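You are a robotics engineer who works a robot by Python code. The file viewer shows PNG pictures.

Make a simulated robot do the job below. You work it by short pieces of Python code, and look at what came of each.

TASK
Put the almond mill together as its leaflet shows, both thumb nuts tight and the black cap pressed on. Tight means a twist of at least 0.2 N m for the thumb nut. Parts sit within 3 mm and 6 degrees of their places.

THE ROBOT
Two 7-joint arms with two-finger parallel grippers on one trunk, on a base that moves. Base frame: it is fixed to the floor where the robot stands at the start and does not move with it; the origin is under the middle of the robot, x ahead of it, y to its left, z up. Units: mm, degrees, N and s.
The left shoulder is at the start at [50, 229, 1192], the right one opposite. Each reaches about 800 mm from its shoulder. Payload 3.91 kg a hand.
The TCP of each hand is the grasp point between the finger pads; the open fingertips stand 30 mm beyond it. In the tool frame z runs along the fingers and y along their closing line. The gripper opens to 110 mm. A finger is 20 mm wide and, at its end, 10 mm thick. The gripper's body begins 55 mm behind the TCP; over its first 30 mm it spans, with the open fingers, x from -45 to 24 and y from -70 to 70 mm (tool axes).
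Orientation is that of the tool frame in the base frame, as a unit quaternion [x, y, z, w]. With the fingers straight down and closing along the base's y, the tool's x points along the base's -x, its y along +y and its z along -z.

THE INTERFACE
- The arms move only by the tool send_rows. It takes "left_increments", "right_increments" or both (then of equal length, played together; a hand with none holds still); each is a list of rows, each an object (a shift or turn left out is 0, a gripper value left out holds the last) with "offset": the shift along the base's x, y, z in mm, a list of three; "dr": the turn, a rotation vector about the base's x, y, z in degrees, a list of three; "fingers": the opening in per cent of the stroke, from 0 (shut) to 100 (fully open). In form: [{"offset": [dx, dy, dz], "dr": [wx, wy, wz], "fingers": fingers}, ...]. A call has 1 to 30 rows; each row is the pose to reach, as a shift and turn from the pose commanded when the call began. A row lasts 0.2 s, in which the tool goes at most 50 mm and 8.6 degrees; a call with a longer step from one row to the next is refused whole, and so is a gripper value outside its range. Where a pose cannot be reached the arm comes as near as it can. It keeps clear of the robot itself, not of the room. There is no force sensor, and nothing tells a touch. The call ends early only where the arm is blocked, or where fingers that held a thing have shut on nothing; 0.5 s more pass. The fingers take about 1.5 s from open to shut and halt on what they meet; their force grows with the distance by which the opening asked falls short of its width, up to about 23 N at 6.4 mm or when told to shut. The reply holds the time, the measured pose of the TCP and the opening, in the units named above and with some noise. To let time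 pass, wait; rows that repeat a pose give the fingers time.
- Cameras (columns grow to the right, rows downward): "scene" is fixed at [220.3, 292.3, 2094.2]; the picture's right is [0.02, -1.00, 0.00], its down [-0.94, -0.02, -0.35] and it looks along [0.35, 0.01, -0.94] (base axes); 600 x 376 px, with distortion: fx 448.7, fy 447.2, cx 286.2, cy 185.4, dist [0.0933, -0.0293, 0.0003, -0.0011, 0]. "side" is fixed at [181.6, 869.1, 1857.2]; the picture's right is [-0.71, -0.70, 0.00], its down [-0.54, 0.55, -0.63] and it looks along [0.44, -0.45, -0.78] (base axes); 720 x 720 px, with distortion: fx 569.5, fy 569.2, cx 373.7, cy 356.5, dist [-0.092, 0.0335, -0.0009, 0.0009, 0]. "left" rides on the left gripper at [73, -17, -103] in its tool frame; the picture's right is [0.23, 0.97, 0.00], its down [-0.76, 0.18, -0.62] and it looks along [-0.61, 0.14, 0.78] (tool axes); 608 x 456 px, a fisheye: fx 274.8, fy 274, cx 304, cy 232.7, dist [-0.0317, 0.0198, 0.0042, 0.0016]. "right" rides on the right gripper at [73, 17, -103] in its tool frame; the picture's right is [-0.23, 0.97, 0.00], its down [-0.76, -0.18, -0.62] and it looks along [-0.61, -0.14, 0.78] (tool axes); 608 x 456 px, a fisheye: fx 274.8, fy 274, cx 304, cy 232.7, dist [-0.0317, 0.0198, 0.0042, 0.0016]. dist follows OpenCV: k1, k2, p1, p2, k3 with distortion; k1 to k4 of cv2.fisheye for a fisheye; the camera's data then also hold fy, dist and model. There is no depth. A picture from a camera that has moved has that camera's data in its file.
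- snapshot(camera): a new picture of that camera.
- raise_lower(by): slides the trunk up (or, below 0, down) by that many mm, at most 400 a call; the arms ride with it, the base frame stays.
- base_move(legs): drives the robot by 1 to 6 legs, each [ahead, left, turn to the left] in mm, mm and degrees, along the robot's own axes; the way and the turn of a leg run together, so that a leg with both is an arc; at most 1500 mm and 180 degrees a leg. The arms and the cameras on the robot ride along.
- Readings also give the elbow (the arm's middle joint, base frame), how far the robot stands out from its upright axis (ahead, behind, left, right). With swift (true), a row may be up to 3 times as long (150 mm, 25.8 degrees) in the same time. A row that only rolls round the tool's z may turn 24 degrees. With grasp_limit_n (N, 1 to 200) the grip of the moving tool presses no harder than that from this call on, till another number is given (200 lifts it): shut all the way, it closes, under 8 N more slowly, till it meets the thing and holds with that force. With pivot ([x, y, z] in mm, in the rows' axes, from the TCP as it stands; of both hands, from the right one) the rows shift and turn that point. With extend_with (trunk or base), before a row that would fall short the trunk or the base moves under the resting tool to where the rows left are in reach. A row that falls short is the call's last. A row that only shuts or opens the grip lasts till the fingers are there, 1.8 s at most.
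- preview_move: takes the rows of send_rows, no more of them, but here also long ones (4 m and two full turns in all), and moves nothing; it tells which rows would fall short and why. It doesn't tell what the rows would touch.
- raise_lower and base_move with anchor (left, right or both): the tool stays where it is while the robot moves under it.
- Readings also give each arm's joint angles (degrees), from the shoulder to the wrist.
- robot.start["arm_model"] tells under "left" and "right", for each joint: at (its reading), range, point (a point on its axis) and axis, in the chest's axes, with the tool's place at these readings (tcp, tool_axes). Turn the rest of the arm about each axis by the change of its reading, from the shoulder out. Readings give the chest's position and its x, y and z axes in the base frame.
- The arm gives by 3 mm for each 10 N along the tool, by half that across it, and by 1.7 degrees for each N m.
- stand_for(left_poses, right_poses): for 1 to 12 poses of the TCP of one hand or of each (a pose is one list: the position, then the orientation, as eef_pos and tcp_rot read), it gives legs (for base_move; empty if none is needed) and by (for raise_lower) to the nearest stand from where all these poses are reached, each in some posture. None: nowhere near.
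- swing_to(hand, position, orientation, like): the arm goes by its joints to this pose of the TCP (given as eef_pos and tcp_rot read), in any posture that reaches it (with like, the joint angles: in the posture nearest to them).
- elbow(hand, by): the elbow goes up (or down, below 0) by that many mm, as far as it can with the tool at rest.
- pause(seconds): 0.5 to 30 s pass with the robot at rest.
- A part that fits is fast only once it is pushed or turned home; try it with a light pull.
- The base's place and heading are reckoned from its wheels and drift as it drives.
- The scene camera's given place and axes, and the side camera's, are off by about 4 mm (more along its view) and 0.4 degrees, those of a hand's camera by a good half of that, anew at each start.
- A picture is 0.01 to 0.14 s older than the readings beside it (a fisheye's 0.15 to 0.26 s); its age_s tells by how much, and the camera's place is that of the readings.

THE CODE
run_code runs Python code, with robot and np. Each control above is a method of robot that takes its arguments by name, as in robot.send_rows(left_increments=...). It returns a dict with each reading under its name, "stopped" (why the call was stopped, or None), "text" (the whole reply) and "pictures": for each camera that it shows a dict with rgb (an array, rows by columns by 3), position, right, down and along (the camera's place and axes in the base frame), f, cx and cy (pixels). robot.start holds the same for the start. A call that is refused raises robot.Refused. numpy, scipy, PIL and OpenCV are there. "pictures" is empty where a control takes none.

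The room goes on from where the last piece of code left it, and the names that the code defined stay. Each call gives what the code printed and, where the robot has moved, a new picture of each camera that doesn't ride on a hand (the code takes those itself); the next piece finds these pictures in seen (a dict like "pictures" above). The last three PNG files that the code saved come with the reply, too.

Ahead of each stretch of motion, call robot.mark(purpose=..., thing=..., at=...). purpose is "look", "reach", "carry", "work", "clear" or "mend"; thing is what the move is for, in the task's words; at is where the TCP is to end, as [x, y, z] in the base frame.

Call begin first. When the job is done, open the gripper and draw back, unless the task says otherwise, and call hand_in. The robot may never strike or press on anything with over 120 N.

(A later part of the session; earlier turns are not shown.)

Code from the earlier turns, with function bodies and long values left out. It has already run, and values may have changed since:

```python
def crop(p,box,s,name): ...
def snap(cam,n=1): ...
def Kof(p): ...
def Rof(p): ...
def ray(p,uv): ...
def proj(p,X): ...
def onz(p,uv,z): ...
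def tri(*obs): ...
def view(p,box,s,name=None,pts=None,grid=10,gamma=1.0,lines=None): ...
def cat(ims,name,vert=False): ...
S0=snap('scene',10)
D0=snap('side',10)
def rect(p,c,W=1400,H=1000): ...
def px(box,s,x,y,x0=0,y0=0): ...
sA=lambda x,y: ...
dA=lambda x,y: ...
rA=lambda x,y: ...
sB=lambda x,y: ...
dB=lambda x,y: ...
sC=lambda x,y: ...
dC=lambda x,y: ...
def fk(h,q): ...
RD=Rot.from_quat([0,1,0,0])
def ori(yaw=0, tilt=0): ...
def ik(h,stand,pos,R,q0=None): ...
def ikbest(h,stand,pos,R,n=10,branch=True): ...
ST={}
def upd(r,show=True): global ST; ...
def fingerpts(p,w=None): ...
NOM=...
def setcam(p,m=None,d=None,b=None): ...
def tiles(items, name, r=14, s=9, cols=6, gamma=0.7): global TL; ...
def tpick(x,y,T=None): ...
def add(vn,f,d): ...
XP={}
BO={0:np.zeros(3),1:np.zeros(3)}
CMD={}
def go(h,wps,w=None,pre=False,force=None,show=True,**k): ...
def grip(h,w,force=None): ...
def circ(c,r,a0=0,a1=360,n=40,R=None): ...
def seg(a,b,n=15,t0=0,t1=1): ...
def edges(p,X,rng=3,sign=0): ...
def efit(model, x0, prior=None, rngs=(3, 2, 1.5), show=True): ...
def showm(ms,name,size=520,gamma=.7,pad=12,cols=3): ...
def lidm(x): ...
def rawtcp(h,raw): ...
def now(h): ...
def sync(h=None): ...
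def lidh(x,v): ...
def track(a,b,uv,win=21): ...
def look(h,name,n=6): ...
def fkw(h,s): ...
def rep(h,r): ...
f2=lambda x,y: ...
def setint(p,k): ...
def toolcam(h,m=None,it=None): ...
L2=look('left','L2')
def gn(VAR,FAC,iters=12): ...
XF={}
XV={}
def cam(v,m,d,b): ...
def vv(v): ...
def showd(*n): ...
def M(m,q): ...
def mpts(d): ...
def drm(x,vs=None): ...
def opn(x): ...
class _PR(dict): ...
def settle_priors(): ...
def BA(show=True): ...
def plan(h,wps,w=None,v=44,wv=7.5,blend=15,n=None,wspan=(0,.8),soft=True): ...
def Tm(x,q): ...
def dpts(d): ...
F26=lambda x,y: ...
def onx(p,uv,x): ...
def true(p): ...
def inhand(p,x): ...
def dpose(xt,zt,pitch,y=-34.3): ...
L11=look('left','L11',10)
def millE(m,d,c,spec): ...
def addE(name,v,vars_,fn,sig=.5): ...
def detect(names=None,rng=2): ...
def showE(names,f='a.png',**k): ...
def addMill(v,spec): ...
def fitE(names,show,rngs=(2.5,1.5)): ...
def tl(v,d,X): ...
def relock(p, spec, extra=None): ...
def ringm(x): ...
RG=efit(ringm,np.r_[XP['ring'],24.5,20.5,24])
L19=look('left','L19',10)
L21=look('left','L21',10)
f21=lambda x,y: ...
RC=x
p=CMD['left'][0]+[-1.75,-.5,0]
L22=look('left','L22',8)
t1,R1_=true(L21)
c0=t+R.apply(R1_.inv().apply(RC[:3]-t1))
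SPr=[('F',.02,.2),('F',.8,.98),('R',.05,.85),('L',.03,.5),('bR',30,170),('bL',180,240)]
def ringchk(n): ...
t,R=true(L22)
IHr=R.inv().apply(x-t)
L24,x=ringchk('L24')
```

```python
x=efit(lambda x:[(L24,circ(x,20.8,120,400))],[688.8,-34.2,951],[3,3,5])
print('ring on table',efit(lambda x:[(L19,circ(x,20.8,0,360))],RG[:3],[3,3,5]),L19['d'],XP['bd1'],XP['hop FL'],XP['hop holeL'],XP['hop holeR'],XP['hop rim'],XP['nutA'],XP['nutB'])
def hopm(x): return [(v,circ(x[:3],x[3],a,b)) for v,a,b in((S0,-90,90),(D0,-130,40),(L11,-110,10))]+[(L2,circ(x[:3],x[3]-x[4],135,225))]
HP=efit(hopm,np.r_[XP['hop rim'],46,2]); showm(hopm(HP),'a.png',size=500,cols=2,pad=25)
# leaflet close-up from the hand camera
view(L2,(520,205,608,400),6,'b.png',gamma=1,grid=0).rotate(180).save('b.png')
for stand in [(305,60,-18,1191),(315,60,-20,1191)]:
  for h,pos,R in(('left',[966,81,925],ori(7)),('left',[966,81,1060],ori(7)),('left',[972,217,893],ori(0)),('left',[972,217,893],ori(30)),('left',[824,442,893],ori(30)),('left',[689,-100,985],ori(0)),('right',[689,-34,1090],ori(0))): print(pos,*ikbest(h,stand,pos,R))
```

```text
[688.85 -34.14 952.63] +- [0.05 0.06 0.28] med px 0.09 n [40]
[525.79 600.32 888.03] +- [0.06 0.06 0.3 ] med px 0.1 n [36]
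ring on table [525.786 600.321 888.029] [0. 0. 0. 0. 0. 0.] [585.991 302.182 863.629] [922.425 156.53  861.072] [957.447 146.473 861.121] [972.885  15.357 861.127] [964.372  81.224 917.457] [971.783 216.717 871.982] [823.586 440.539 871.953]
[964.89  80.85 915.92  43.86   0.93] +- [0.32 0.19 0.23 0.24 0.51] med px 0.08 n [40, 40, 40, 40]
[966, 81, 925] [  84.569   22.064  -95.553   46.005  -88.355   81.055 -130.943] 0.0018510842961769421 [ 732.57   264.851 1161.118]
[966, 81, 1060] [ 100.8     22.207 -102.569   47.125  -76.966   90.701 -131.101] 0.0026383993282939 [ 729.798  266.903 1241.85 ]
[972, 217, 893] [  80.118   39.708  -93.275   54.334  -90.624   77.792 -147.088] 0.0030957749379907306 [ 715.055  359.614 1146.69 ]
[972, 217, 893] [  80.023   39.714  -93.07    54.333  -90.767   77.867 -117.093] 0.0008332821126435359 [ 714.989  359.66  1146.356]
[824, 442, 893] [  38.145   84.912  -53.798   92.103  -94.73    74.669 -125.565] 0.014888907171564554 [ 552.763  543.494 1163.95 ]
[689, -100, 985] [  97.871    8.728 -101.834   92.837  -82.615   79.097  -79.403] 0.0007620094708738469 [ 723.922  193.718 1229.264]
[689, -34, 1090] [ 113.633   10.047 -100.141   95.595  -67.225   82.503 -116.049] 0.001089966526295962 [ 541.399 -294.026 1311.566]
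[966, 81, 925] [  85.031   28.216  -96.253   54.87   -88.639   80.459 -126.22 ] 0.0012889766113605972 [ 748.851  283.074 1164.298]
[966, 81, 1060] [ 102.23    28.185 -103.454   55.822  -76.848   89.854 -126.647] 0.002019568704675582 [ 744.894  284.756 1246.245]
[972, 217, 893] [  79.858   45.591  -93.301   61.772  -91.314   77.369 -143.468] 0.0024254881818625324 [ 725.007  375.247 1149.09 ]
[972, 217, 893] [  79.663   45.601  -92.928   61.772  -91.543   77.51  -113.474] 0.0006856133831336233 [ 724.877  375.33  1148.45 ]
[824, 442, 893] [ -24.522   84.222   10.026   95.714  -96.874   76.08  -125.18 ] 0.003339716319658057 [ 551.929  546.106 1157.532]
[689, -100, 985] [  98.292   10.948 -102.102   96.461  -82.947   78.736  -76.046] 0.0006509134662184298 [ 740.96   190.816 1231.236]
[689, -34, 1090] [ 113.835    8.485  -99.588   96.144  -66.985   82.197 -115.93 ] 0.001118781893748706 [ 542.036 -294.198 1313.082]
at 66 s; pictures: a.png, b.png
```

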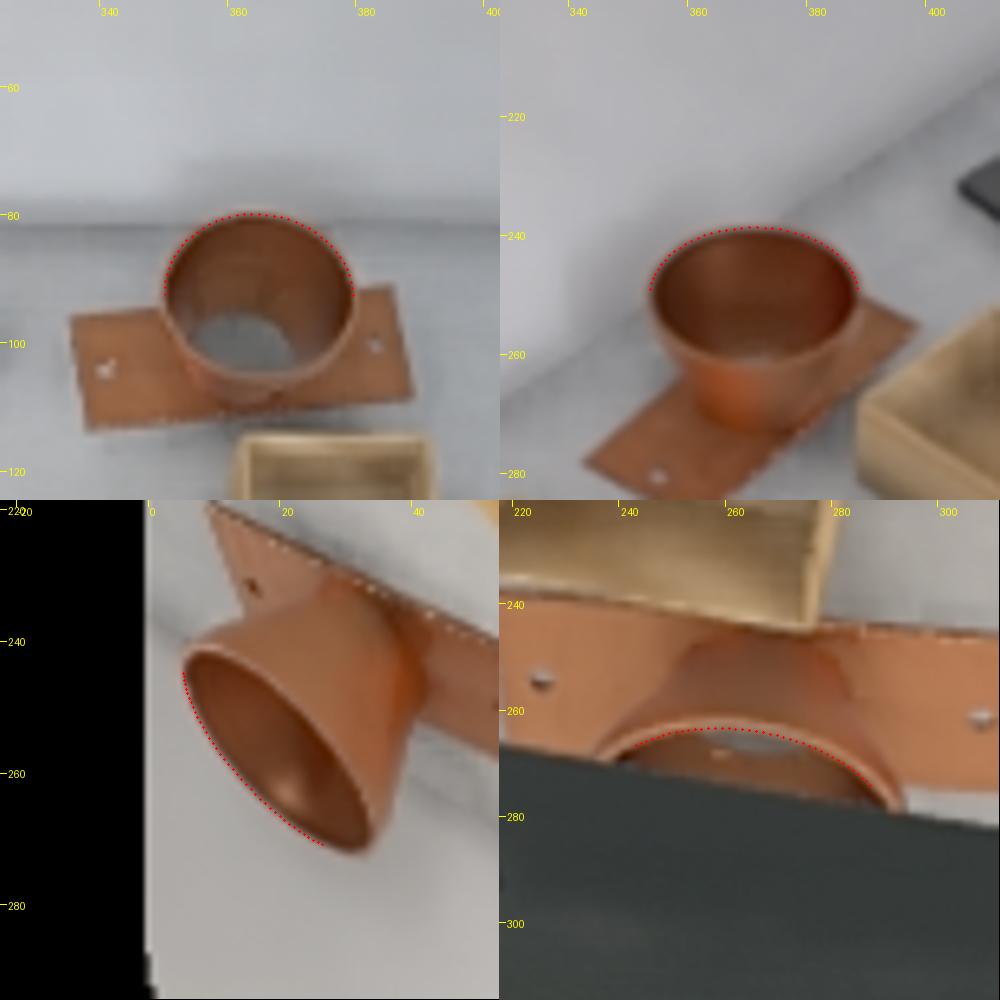

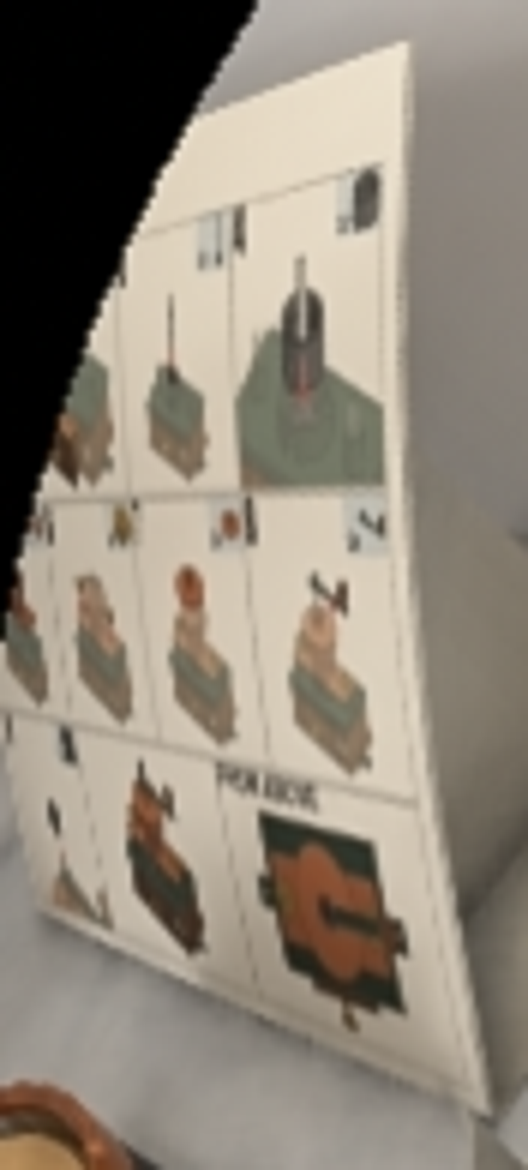

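```python
print('wall',onz(S0,[(240,81),(400,82),(500,83)],859).round(),'pelvis',[onz(D0,(577,452),z).round() for z in(780,860,940)])
robot.mark(purpose='clear',thing='burr ring',at=[790,105,1060])
go('left',[([703,-34.5,1005],None),([765,-30,1045],ori(2,-18)),([790,105,1060],ori(6.7))],w=108,soft=False,blend=8,wspan=(.15,.9))
robot.mark(purpose='reach',thing='hopper of the almond mill',at=[965,81,932])
r=upd(robot.base_move(legs=[[107,-23,0]])); print(r['stands out'])
CUR=2; BO[2]=np.zeros(3)
for h in NOM:
    t,R=now(h); CMD[h]=[(t+np.array(r[h+'_eef_pos']))/2-[0,0,.5],R]; print(h,CMD[h][0],(R*RD.inv()).as_rotvec(degrees=True))
```

```text
wall [[1038.  467.  859.]
 [1040.  -41.  859.]
 [1036. -348.  859.]] pelvis [array([297., 125., 780.]), array([289., 180., 860.]), array([281., 236., 940.])]
t 67.9 left cmd [ 790.  105. 1060.] cam- [ 0.6 -1.8  2.2] rd- [ 0.6 -0.1 -0.1] fk- [ 0.8 -0.5  0.9] rerr [ 0.13 -0.05 -0.18] w 108.0 q [ 101.   24.  -96.   75.  -80.   91. -111.] up 91.0
t 73.0 stopped stopped in leg 1: the robot was blocked (the scanner: something stands in the base's way); the commanded pose is now the measured one base [327.9, 63.6, -11.8] chest [324.8, 59.6, 1190.5]
  left [ 879.8   64.4 1060.6] rv [0.23 0.   6.42] w 108.0 q [ 100.   24.  -96.   75.  -80.   91. -111.]
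  right [ 678.6 -280.2 1040.2] rv [-0.23  0.   22.15] w 22.9 q [  91.   60.  -84.  113.  -87.   96. -160.]
[591.0, 295.0, 402.0, 550.0]
left [ 879.265   64.269 1060.556] [ 0.2   -0.029  6.518]
right [ 678.38  -279.938 1040.166] [-0.235  0.138 22.154]
at 73 s; pictures: scene, side
```

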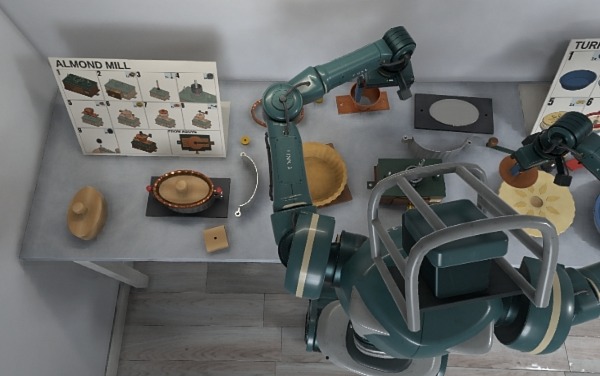

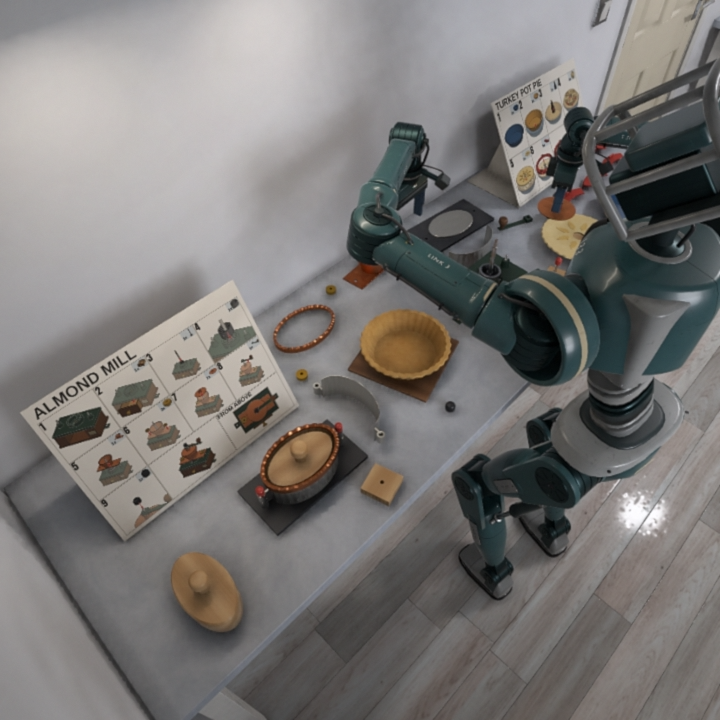

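```python
L25=look('left','L25',8); R25=look('right','R25',8)
view(L25,(0,0,608,340),2.6,'a.png',grid=50,gamma=.8,pts=list(XP.values())); view(R25,(0,0,608,340),2.6,'b.png',grid=50,gamma=.8,pts=list(XP.values()))
view(R25,(420,90,608,290),6,'c.png',gamma=.7)
```

```text
at 73 s; pictures: a.png, b.png, c.png
```

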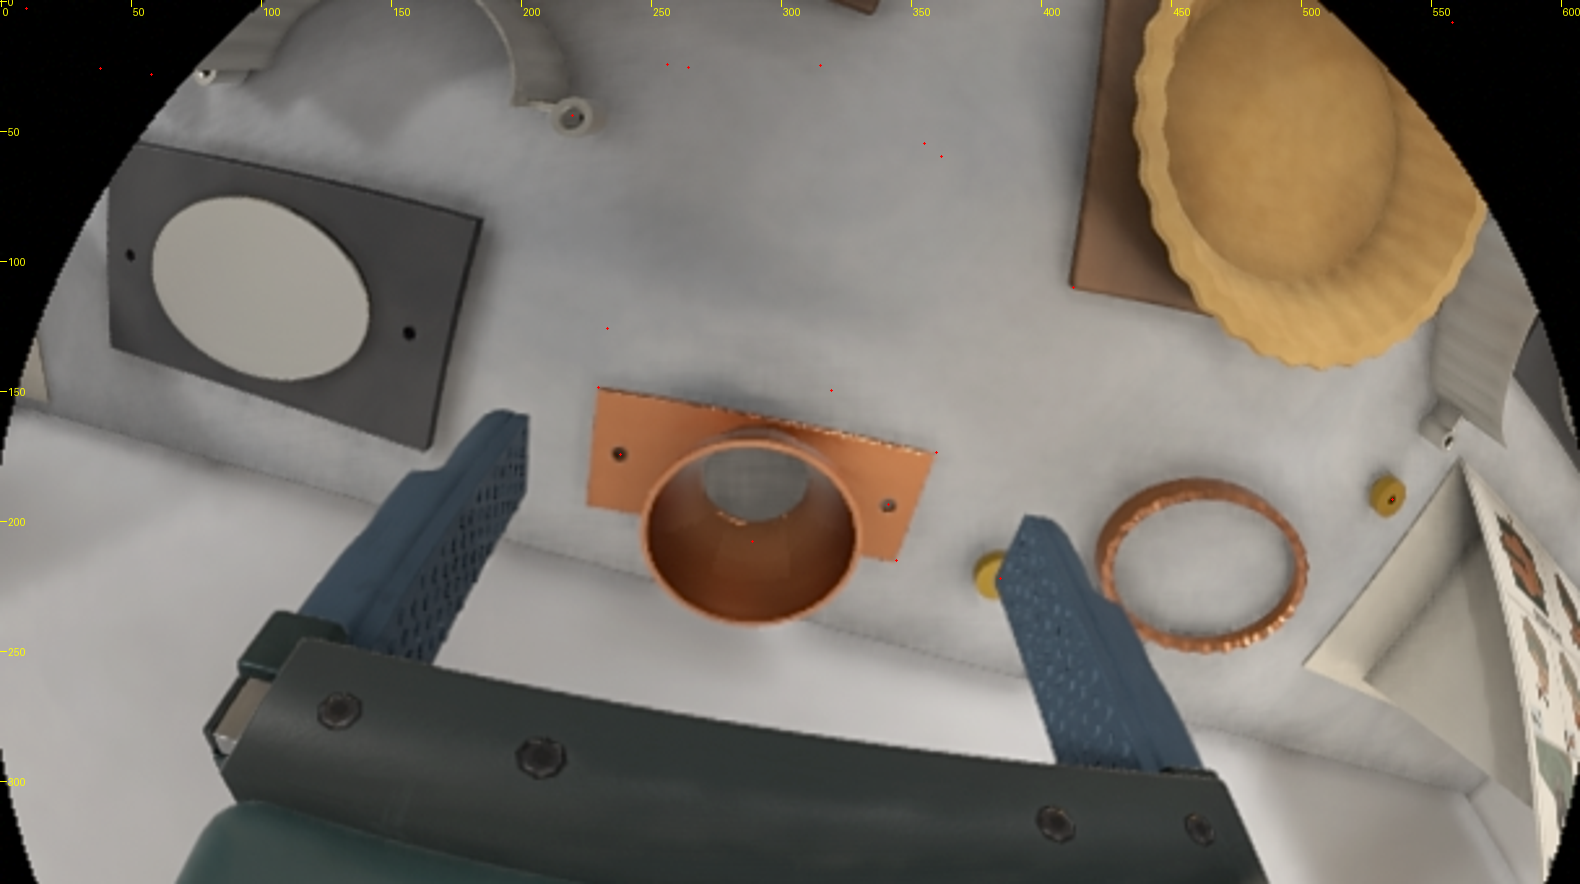

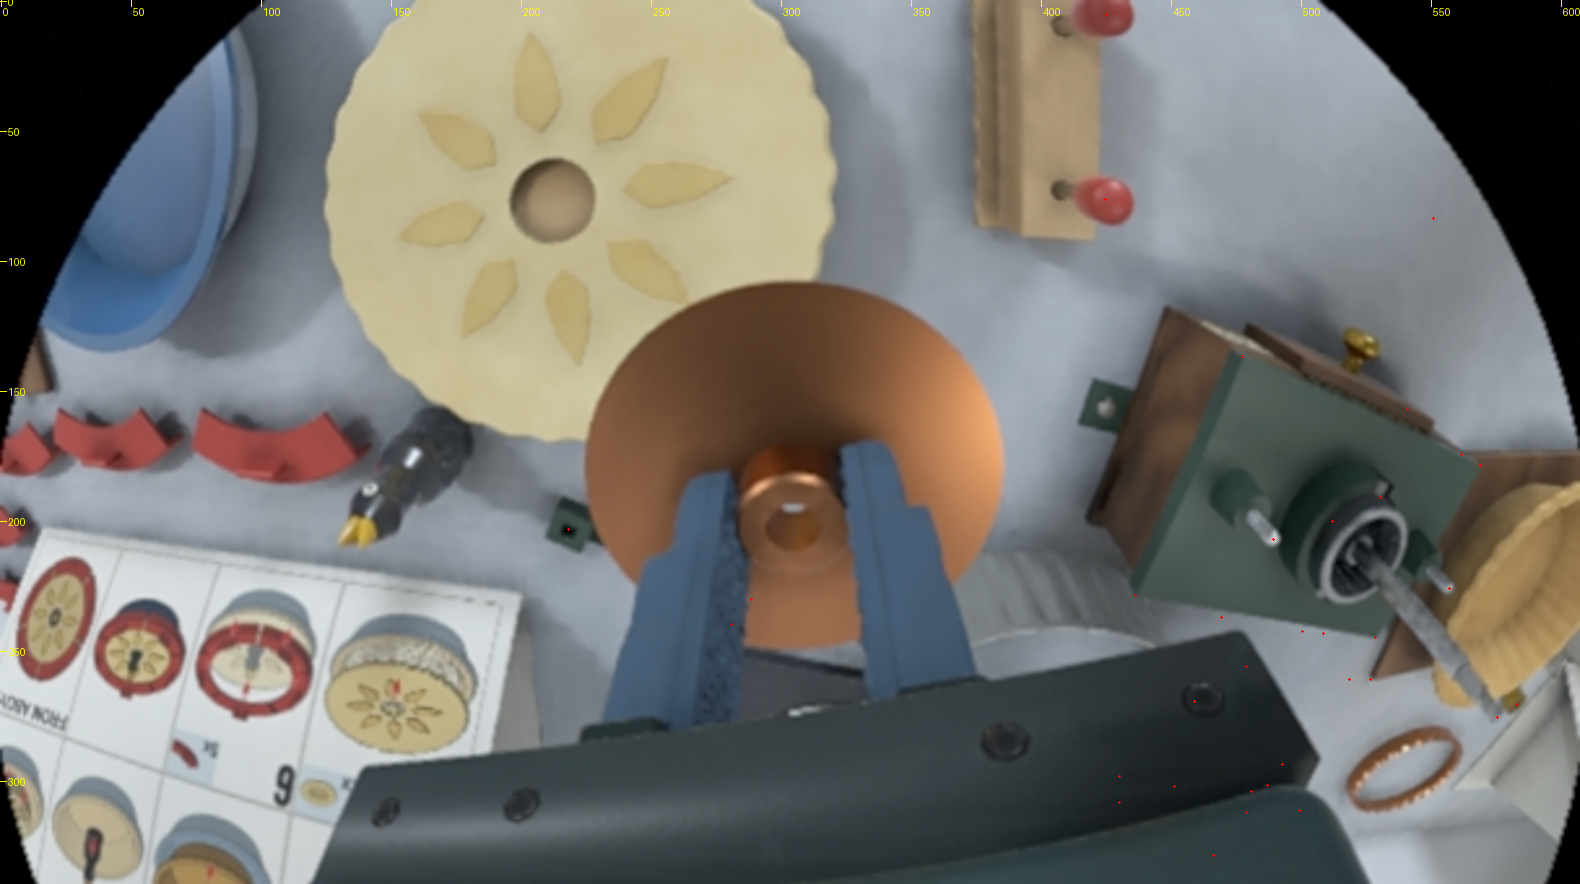

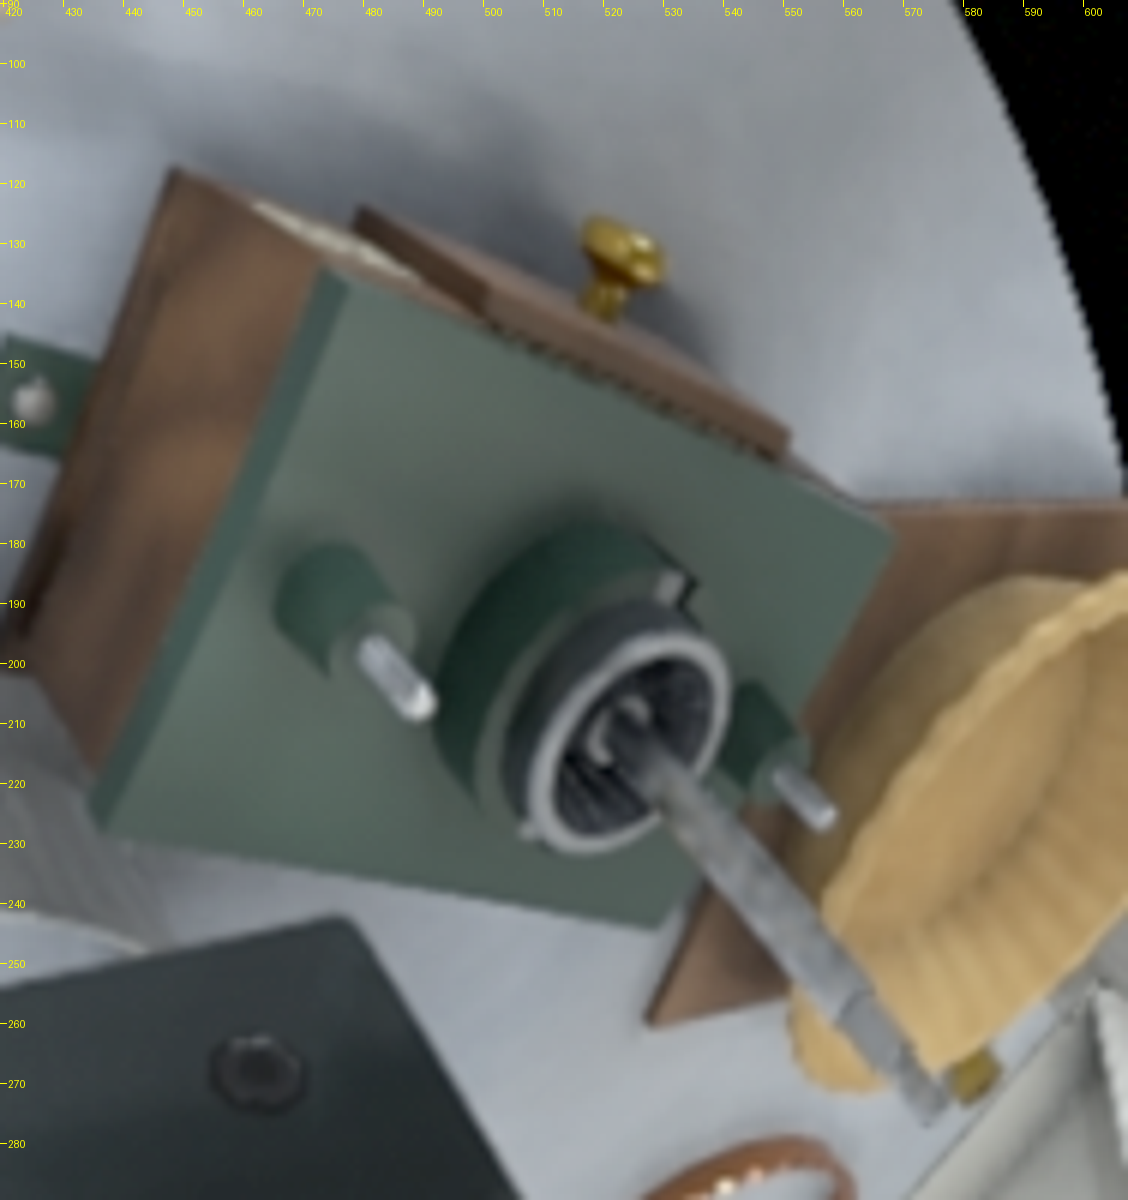

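```python
add('L25',F26,{'hop FR':(598,387),'hop FL':(934,454),'hop BL':(895,562),'hop holeL':(888,506),'hop holeR':(619.5,454),'bd3':(1072,288),'nutB':(1392,500),'eye2':(572,118)})
add('R25',F26,{'crankhole':(568.5,530),'pin1':(1104,200)})
add('R25',lambda x,y:px((420,90),6,x,y),{'studR':(422,705),'studL':(825,818),'shaftM':(936,1111),'bd3':(651,1027),'top FR':(349,281),'top BR':(104,837),'top BL':(657,931),'top FL':(895,535)})
SPR=[('B',.15,.95),('L',.05,.35),('F',.92,.99),('bR',200,340),('cb',270,330)]
addMill('R25',SPR); fitE(['millR25'],['mill','shaftM','hop','nut','crank']); showd('L25','R25')
def hopm(x): return [(L25,circ(x[:3],x[3],-80,80)),(L25,circ(x[:3],x[4],-120,120),),(L25,circ(x[:3],x[4],150,210,10)),(L11,circ(x[:3],x[4],0,360,20)),(L2,circ(x[:3],x[4],135,225,15))]
HP=efit(hopm,np.r_[HP[:3],45.2,43],rngs=(1.5,1)); showm(hopm(HP),'b.png',size=500)
hc=(XP['hop holeL']+XP['hop holeR'])/2; d=XP['hop holeL']-XP['hop holeR']; hy=np.degrees(np.arctan2(-d[0],d[1])); print(hc,hy)
go('left',[([hc[0]-8,hc[1],1020],ori(hy)),([hc[0],hc[1],968],None)],w=106)
L26=look('left','L26',8); view(L26,(150,60,480,300),4.5,'a.png',gamma=.8,pts=np.vstack([circ(HP[:3],HP[3]),list(XP.values())]))
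```

```text
chi2 656 dof 1618 left [ 0.53  2.84  2.17 -0.1   0.1   0.14] right [ 2.11 -0.27 -1.4   0.09 -0.06 -0.13] {0: array([ 2.66, -0.96, -0.  ]), 1: array([ 0.16, -0.13, -0.  ]), 2: array([-0., -0.,  0.])}
nutA [972.03 216.52 871.88] +- [0.8 0.7 0.7] {}
nutB [823.77 440.37 871.86] +- [0.7 0.9 0.7] {}
crankhole [ 790.86 -370.54  869.96] +- [0.8 0.8 1. ] {}
crankknob [ 821.   -287.55  887.33] +- [3.1 4.  5.1] {}
crankend [ 824.88 -278.79  861.24] +- [3.2 4.1 5.3] {}
hop FL [922.89 156.24 860.92] +- [0.7 0.7 0.7] {}
hop BL [987.02 163.82 860.92] +- [0.8 0.7 0.8] {}
hop FR [941.81  -2.41 860.93] +- [0.7 0.7 0.8] {}
hop holeL [957.67 146.38 860.99] +- [0.7 0.7 0.7] {}
hop rim [964.64  80.98 917.33] +- [1.9 1.5 2.5] {}
hop holeR [972.61  15.05 861.01] +- [0.8 0.7 0.8] {}
shaftM [ 689.29  -34.04 1045.34] +- [0.5 0.6 0.7] {}
mill [689.08 -34.4  923.67   0.25] +- [0.5 0.6 0.5 0.1] {}
milld [54.04 57.84 87.9  65.91 35.19  0.45] +- [0.1 0.1 0.1 0.1 0.4 0.3] {}
  L25 d [-0.48  0.06  0.15 -0.01  0.01  0.02] true-cmd [-0.48  0.06  0.65] [-0.01  0.01  0.02]
  R25 d [ 0.15 -0.19 -0.32 -0.07  0.   -0.01] true-cmd [ 0.15 -0.19  0.18] [-0.07  0.   -0.01]
[964.71  80.92 916.47  43.3   43.33] +- [0.22 0.08 0.26 0.12 0.08] med px 0.11 n [40, 39, 10, 20, 15]
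[965.138  80.714 861.   ] 6.490045975457756
t 74.6 left cmd [965.1  80.7 968. ] cam- [ 0.5 -1.2  2.2] rd- [ 0.9 -0.5 -0.5] fk- [ 1.2 -1.7  0. ] rerr [ 0.22  0.01 -0.06] w 108.0 q [  90.   14.  -98.   44.  -84.   84. -131.] up 92.0
at 75 s; pictures: scene, side, b.png, a.png
```

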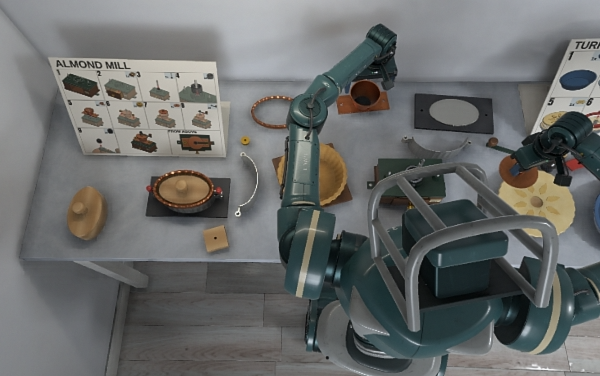

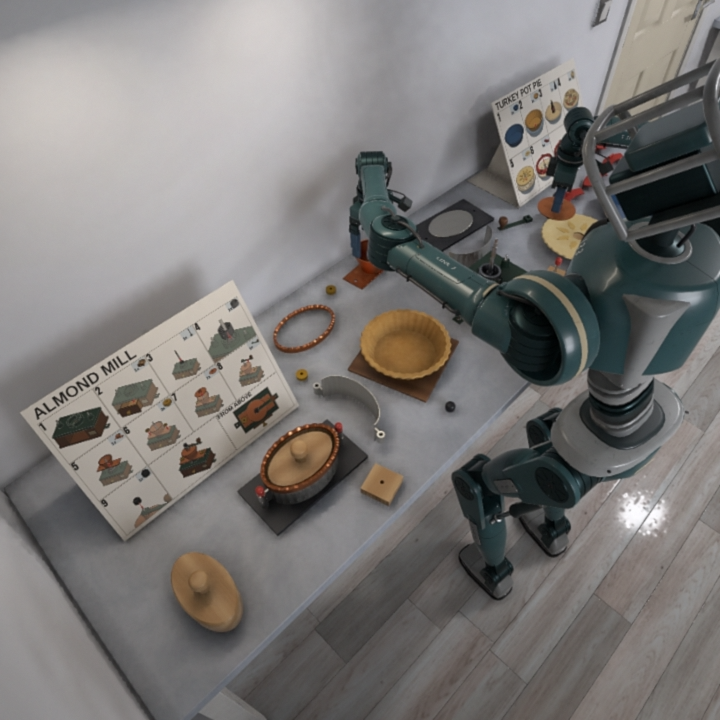

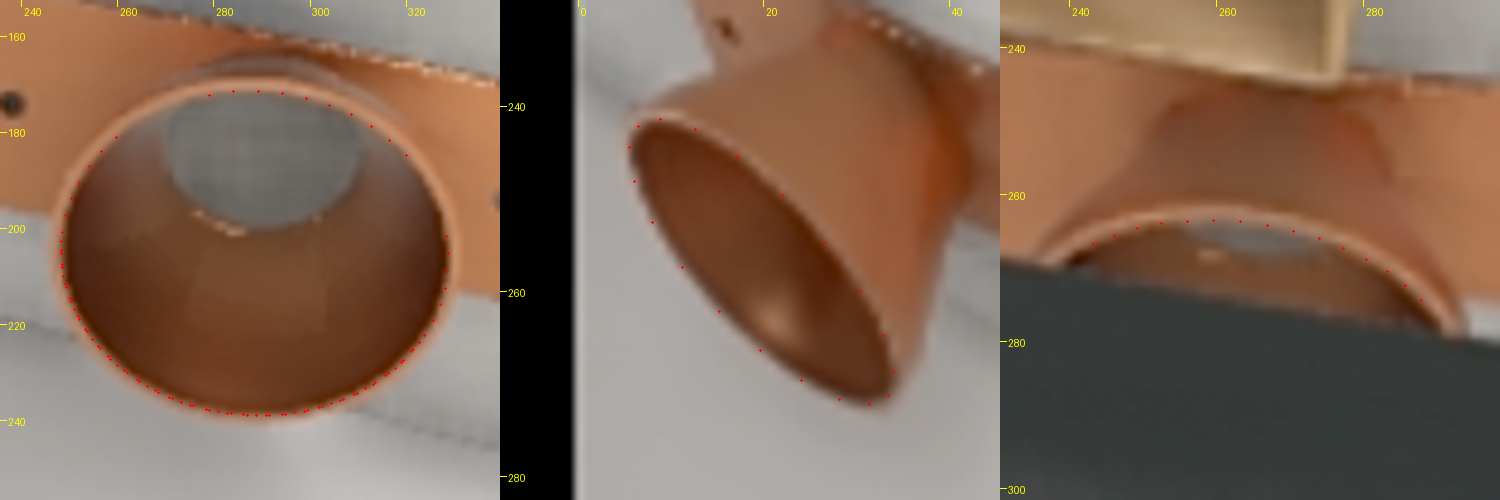

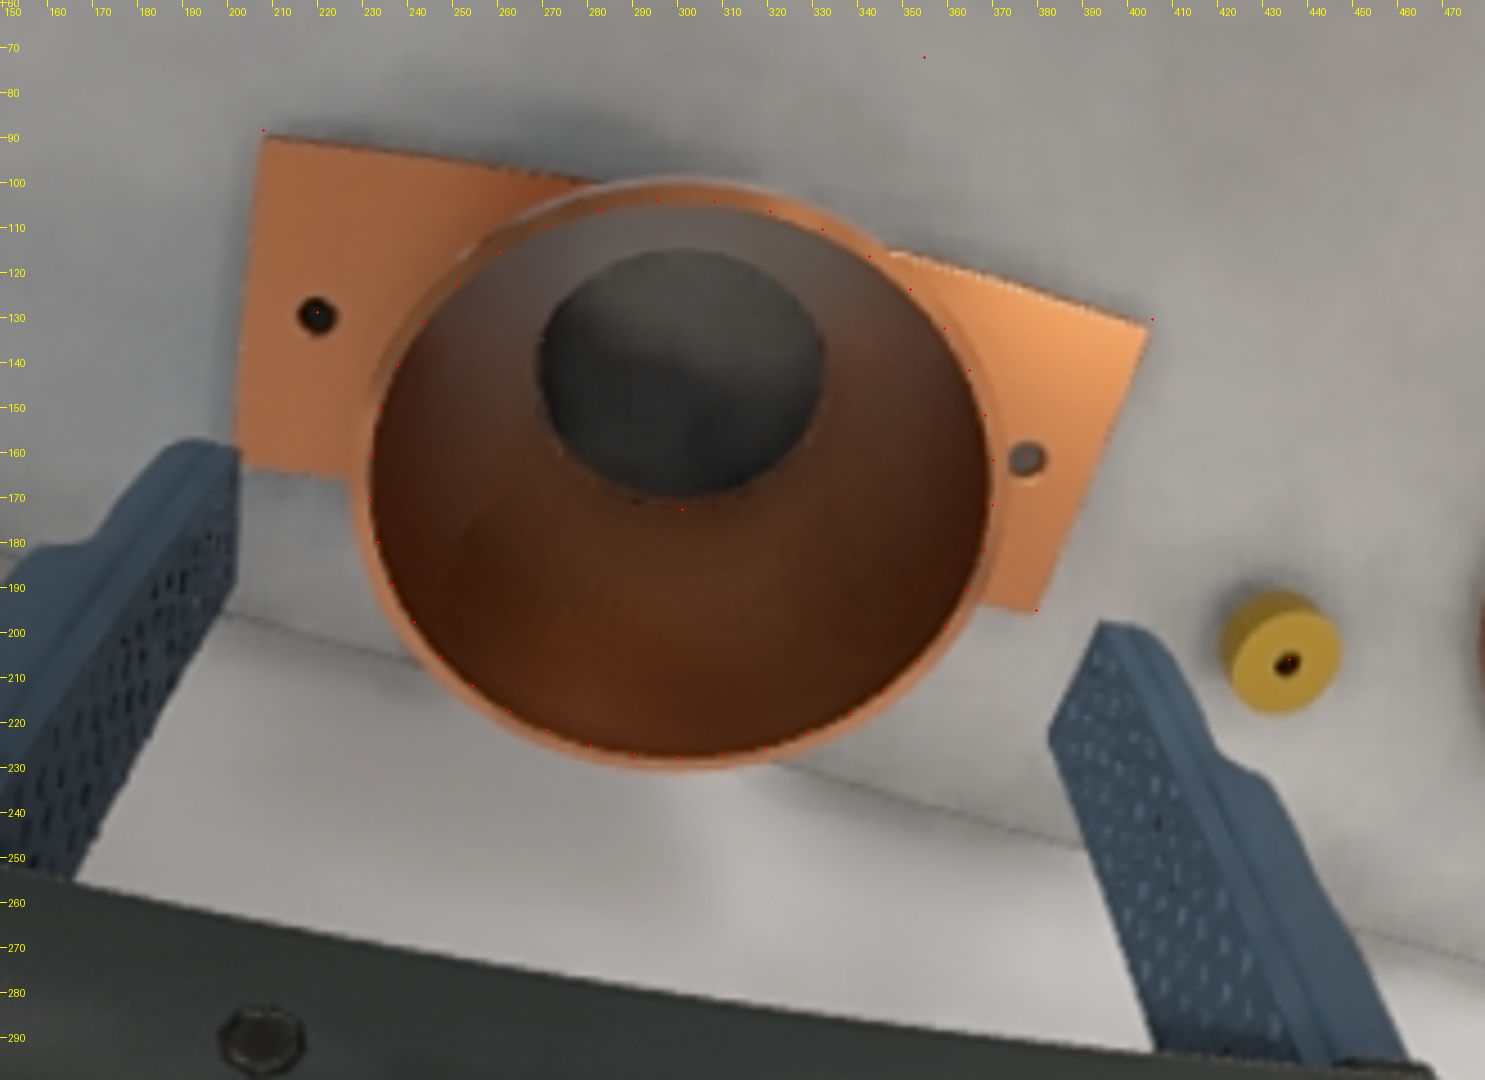

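```python
add('L26',lambda x,y:px((150,60),4.5,x,y),{'hop FR':(263,137),'hop FL':(1152,326),'hop BL':(1035,615),'hop holeL':(1027,460),'hop holeR':(317.5,316),'nutA':(1288,664)})
XV['hopA']=np.r_[hc,0,0,hy]; XV['hopd']=np.array([43.3,55.5,26,0,32.2,80,66,3.7])
def hopE(x,d,spec):
    o=[]; C={'FR':(-d[4],-d[5],0),'FL':(-d[4],d[5],0),'BR':(d[4],-d[5],0),'BL':(d[4],d[5],0)}
    for s in spec:
        k=s[0]
        if k in'FBLR': a,b={'F':('FR','FL'),'B':('BR','BL'),'L':('FL','BL'),'R':('FR','BR')}[k]; q=seg(C[a],C[b],8,*s[1:])
        else:
            c,r={'rim':((0,0,d[1]),d[0]),'th':((0,0,d[3]),d[2]),'hL':((0,d[6],0),d[7]),'hR':((0,-d[6],0),d[7])}[k]; q=circ(c,r,s[1],s[2],max(6,int((s[2]-s[1])/(12 if k in('rim','th') else 30))))
        o.append(Tm(x,q))
    return o
def addHop(v,var,spec): addE('hop'+v,v,[var,'hopd'],lambda x,d:hopE(x,d,spec))
addHop('L26','hopA',[('rim',-130,130),('th',0,350),('hL',0,330),('hR',0,330),('R',.05,.85),('L',.05,.95),('B',.04,.14),('B',.93,.99)])
addHop('L25','hopA',[('rim',0,350),('th',-90,90),('R',.05,.95),('L',.05,.95)])
XF['hop']=[(['hopA'],lambda x:x[3:5]/.05),(['hopA','hopd','hop holeL','hop holeR'],lambda x,d,a,b:(Tm(x,[(0,d[6],0),(0,-d[6],0)])-[a,b])/.1)]
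fitE(['hopL25','hopL26'],['hopA','hopd','nut']); showd('L26')
e=true(L26)[0]-CMD['left'][0]
go('left',[(np.r_[XV['hopA'][:2]-e[:2]*.8,931],ori(XV['hopA'][5]))],w=100,v=25,soft=False)
grip('left',0)
L27=look('left','L27',8); view(L27,(150,60,500,300),4.3,'a.png',gamma=.8,pts=np.vstack(hopE(XV['hopA'],XV['hopd'],[('rim',0,350),('th',0,350),('hL',0,330),('hR',0,330),('R',0,1),('L',0,1)])))
```

```text
chi2 700 dof 1785 left [ 0.53  2.83  2.16 -0.11  0.1   0.14] right [ 2.11 -0.25 -1.41  0.1  -0.07 -0.12] {0: array([ 2.81, -0.83,  0.  ]), 1: array([ 0.35, -0.02,  0.  ]), 2: array([-0., -0.,  0.])}
nutA [972.41 216.76 871.86] +- [0.6 0.6 0.7] {}
nutB [824.01 440.59 871.84] +- [0.7 0.8 0.7] {}
hopA [965.16  80.86 861.01  -0.01  -0.     6.55] +- [0.6 0.5 0.7 0.  0.  0.1] {}
hopd [43.42 54.78 25.36 -2.35 32.11 80.22 66.19  3.69] +- [0.1 0.3 0.1 0.5 0.2 0.2 0.2 0.1] {}
  L26 d [-0.55 -0.04  0.07  0.    0.01  0.  ] true-cmd [ 0.12 -0.92  0.91] [ 0.22  0.03 -0.06]
t 75.7 left cmd [965.1  81.6 931. ] cam- [ 1.  -0.9  1.7] rd- [ 1.  -0.6  0.3] fk- [ 1.  -0.7 -0.7] rerr [ 0.23 -0.06 -0.09] w 99.8 q [  86.   13.  -99.   43.  -86.   81. -132.] up 92.0
t 76.9 left cmd [965.1  81.6 931. ] cam- [ 1.  -0.8  1.2] rd- [ 1.1 -0.5 -0.2] fk- [ 1.5 -0.7 -0.6] rerr [ 0.22 -0.09 -0.08] w 91.6 q [  86.   13.  -99.   43.  -86.   81. -132.] up 92.0
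at 77 s; pictures: scene, side, a.png
```

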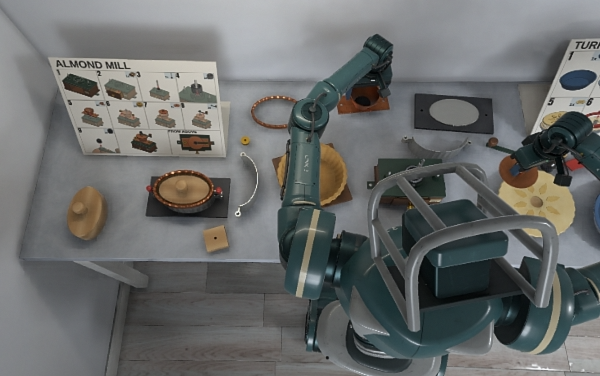

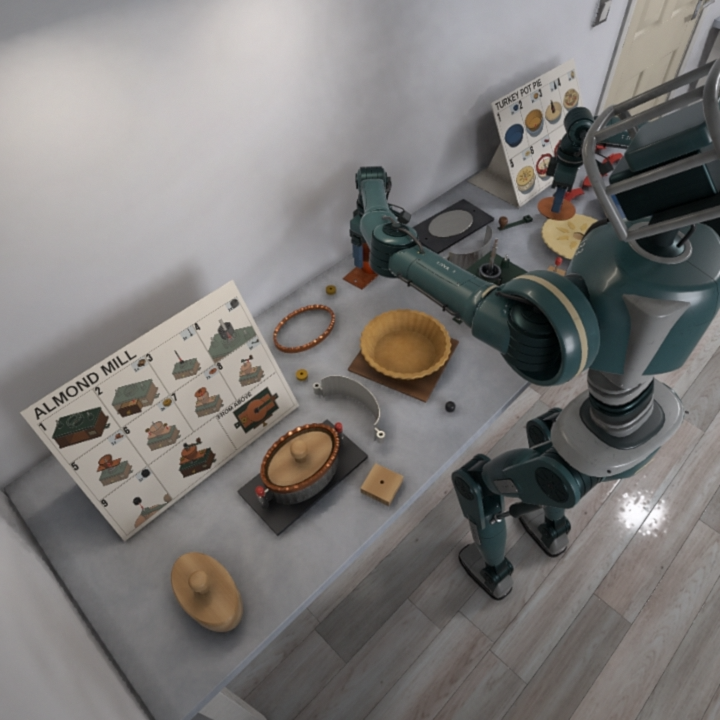

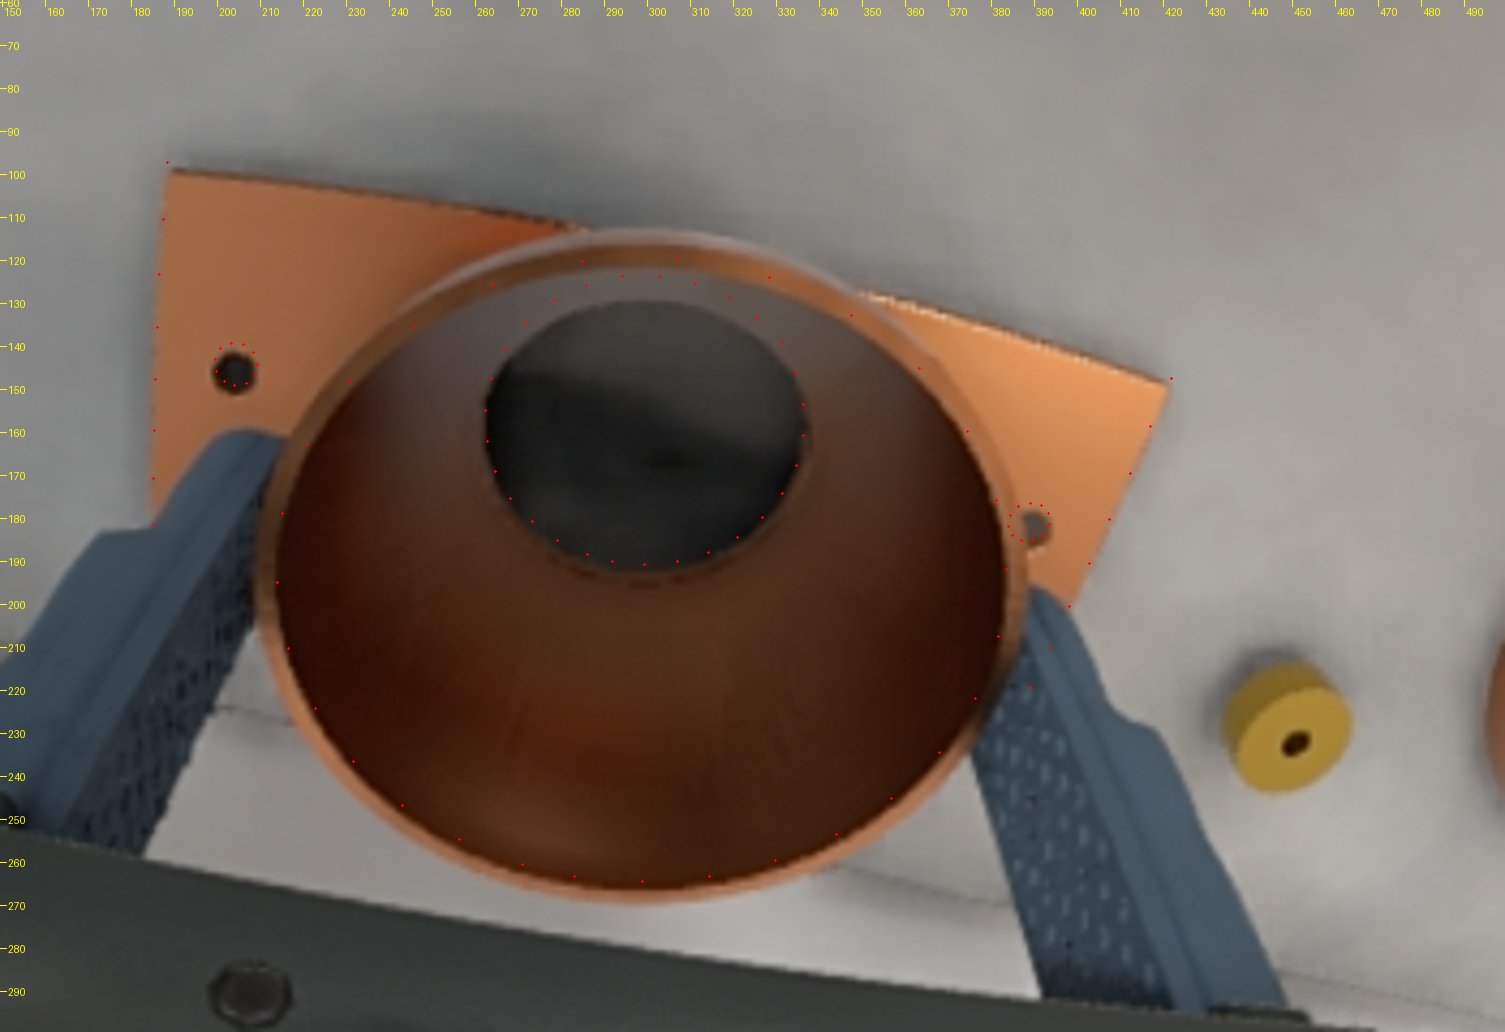

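```python
addHop('L26','hopA',[('rim',-130,130),('th',-70,70),('hL',0,330),('hR',0,330),('R',.05,.85),('L',.05,.95),('B',.04,.14),('B',.93,.99)]); addHop('L25','hopA',[('rim',0,350),('th',-70,70),('R',.05,.95),('L',.05,.95)])
add('L27',lambda x,y:px((150,60),4.3,x,y),{'nutA':(1296,743)})
XV['hopB']=XV['hopA'].copy(); XF['hop']+=[(['hopA','hopB'],lambda a,b:(a-b)/[.2,.4,.05,.05,.05,.2])]
SPH=[('rim',-130,130),('hR',0,330),('R',.05,.8),('L',.05,.65)]
addHop('L27','hopB',SPH); fitE(['hopL25','hopL26','hopL27'],['hopB','hopd','nut']); showd('L27')
IH=inhand(L27,XV['hopB']); print(IH[0])
p=CMD['left'][0]; m=XV['mill']
W=[(p+[-3,0,70],None),([800,15,1138],ori(2)),([m[0],m[1],1138],ori(.3)),([m[0]+.3,m[1],1035],None)]
rows,_=plan('left',W,blend=8); txt=robot.preview_move(left_increments=rows)['text']; print(txt)
assert 'every row' in txt
robot.mark(purpose='carry',thing='hopper onto the two studs',at=[689,-34,1018])
go('left',W[:3],blend=8,soft=False)
go('left',W[3:],v=32)
L28=look('left','L28',10); R28=look('right','R28',10)
def held(p,IH): t,R=true(p) if 'd' in p else (p['tcp'],p['R']); return np.r_[t+R.apply(IH[0]),(R*IH[1]).as_rotvec(degrees=True)]
XV['hopC']=held(L28,IH); pp=np.vstack(hopE(XV['hopC'],XV['hopd'],SPH)+[XP['studL'],XP['studR']])
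view(L28,(150,50,470,300),4.3,'a.png',gamma=.7,pts=pp); view(R28,(420,110,608,290),6,'b.png',gamma=.7,pts=pp)
```

```text
chi2 693 dof 1826 left [ 0.57  2.81  2.18 -0.11  0.09  0.14] right [ 2.14 -0.24 -1.39  0.1  -0.08 -0.12] {0: array([ 2.94, -0.75,  0.  ]), 1: array([0.55, 0.04, 0.  ]), 2: array([-0., -0.,  0.])}
nutA [972.83 216.78 871.93] +- [0.5 0.5 0.7] {}
nutB [824.29 440.68 871.91] +- [0.6 0.8 0.7] {}
hopd [43.47 54.64 26.01 -3.96 32.1  80.22 66.2   3.68] +- [0.1 0.3 0.5 1.3 0.2 0.2 0.2 0.1] {}
hopB [965.45  81.05 861.18  -0.03  -0.01   6.66] +- [0.5 0.5 0.7 0.1 0.1 0.2] {}
  L27 d [-0.74 -0.1  -0.8   0.01  0.01  0.  ] true-cmd [ 0.34 -0.74 -0.3 ] [ 0.23 -0.08 -0.08]
[ 0.057 -0.08  69.522]
every row is in reach
t 79.5 left cmd [ 689.5  -34.2 1138. ] cam- [-0.9 -0.2  0.7] rd- [-0.7 -0.9 -1.5] fk- [ 1.  -0.4 -1.9] rerr [ 0.09 -0.03 -0.06] w 91.6 q [111.  13. -88.  98. -69.  94. -82.] up 92.0
t 81.0 left cmd [ 689.8  -34.2 1035. ] cam- [-1.  -0.4  1. ] rd- [ 1.   0.1 -0.3] fk- [ 1.6 -0.5 -1.1] rerr [ 0.04 -0.05 -0.03] w 91.6 q [101.  13. -96. 103. -80.  85. -79.] up 92.0
at 81 s; pictures: scene, side, a.png, b.png
```

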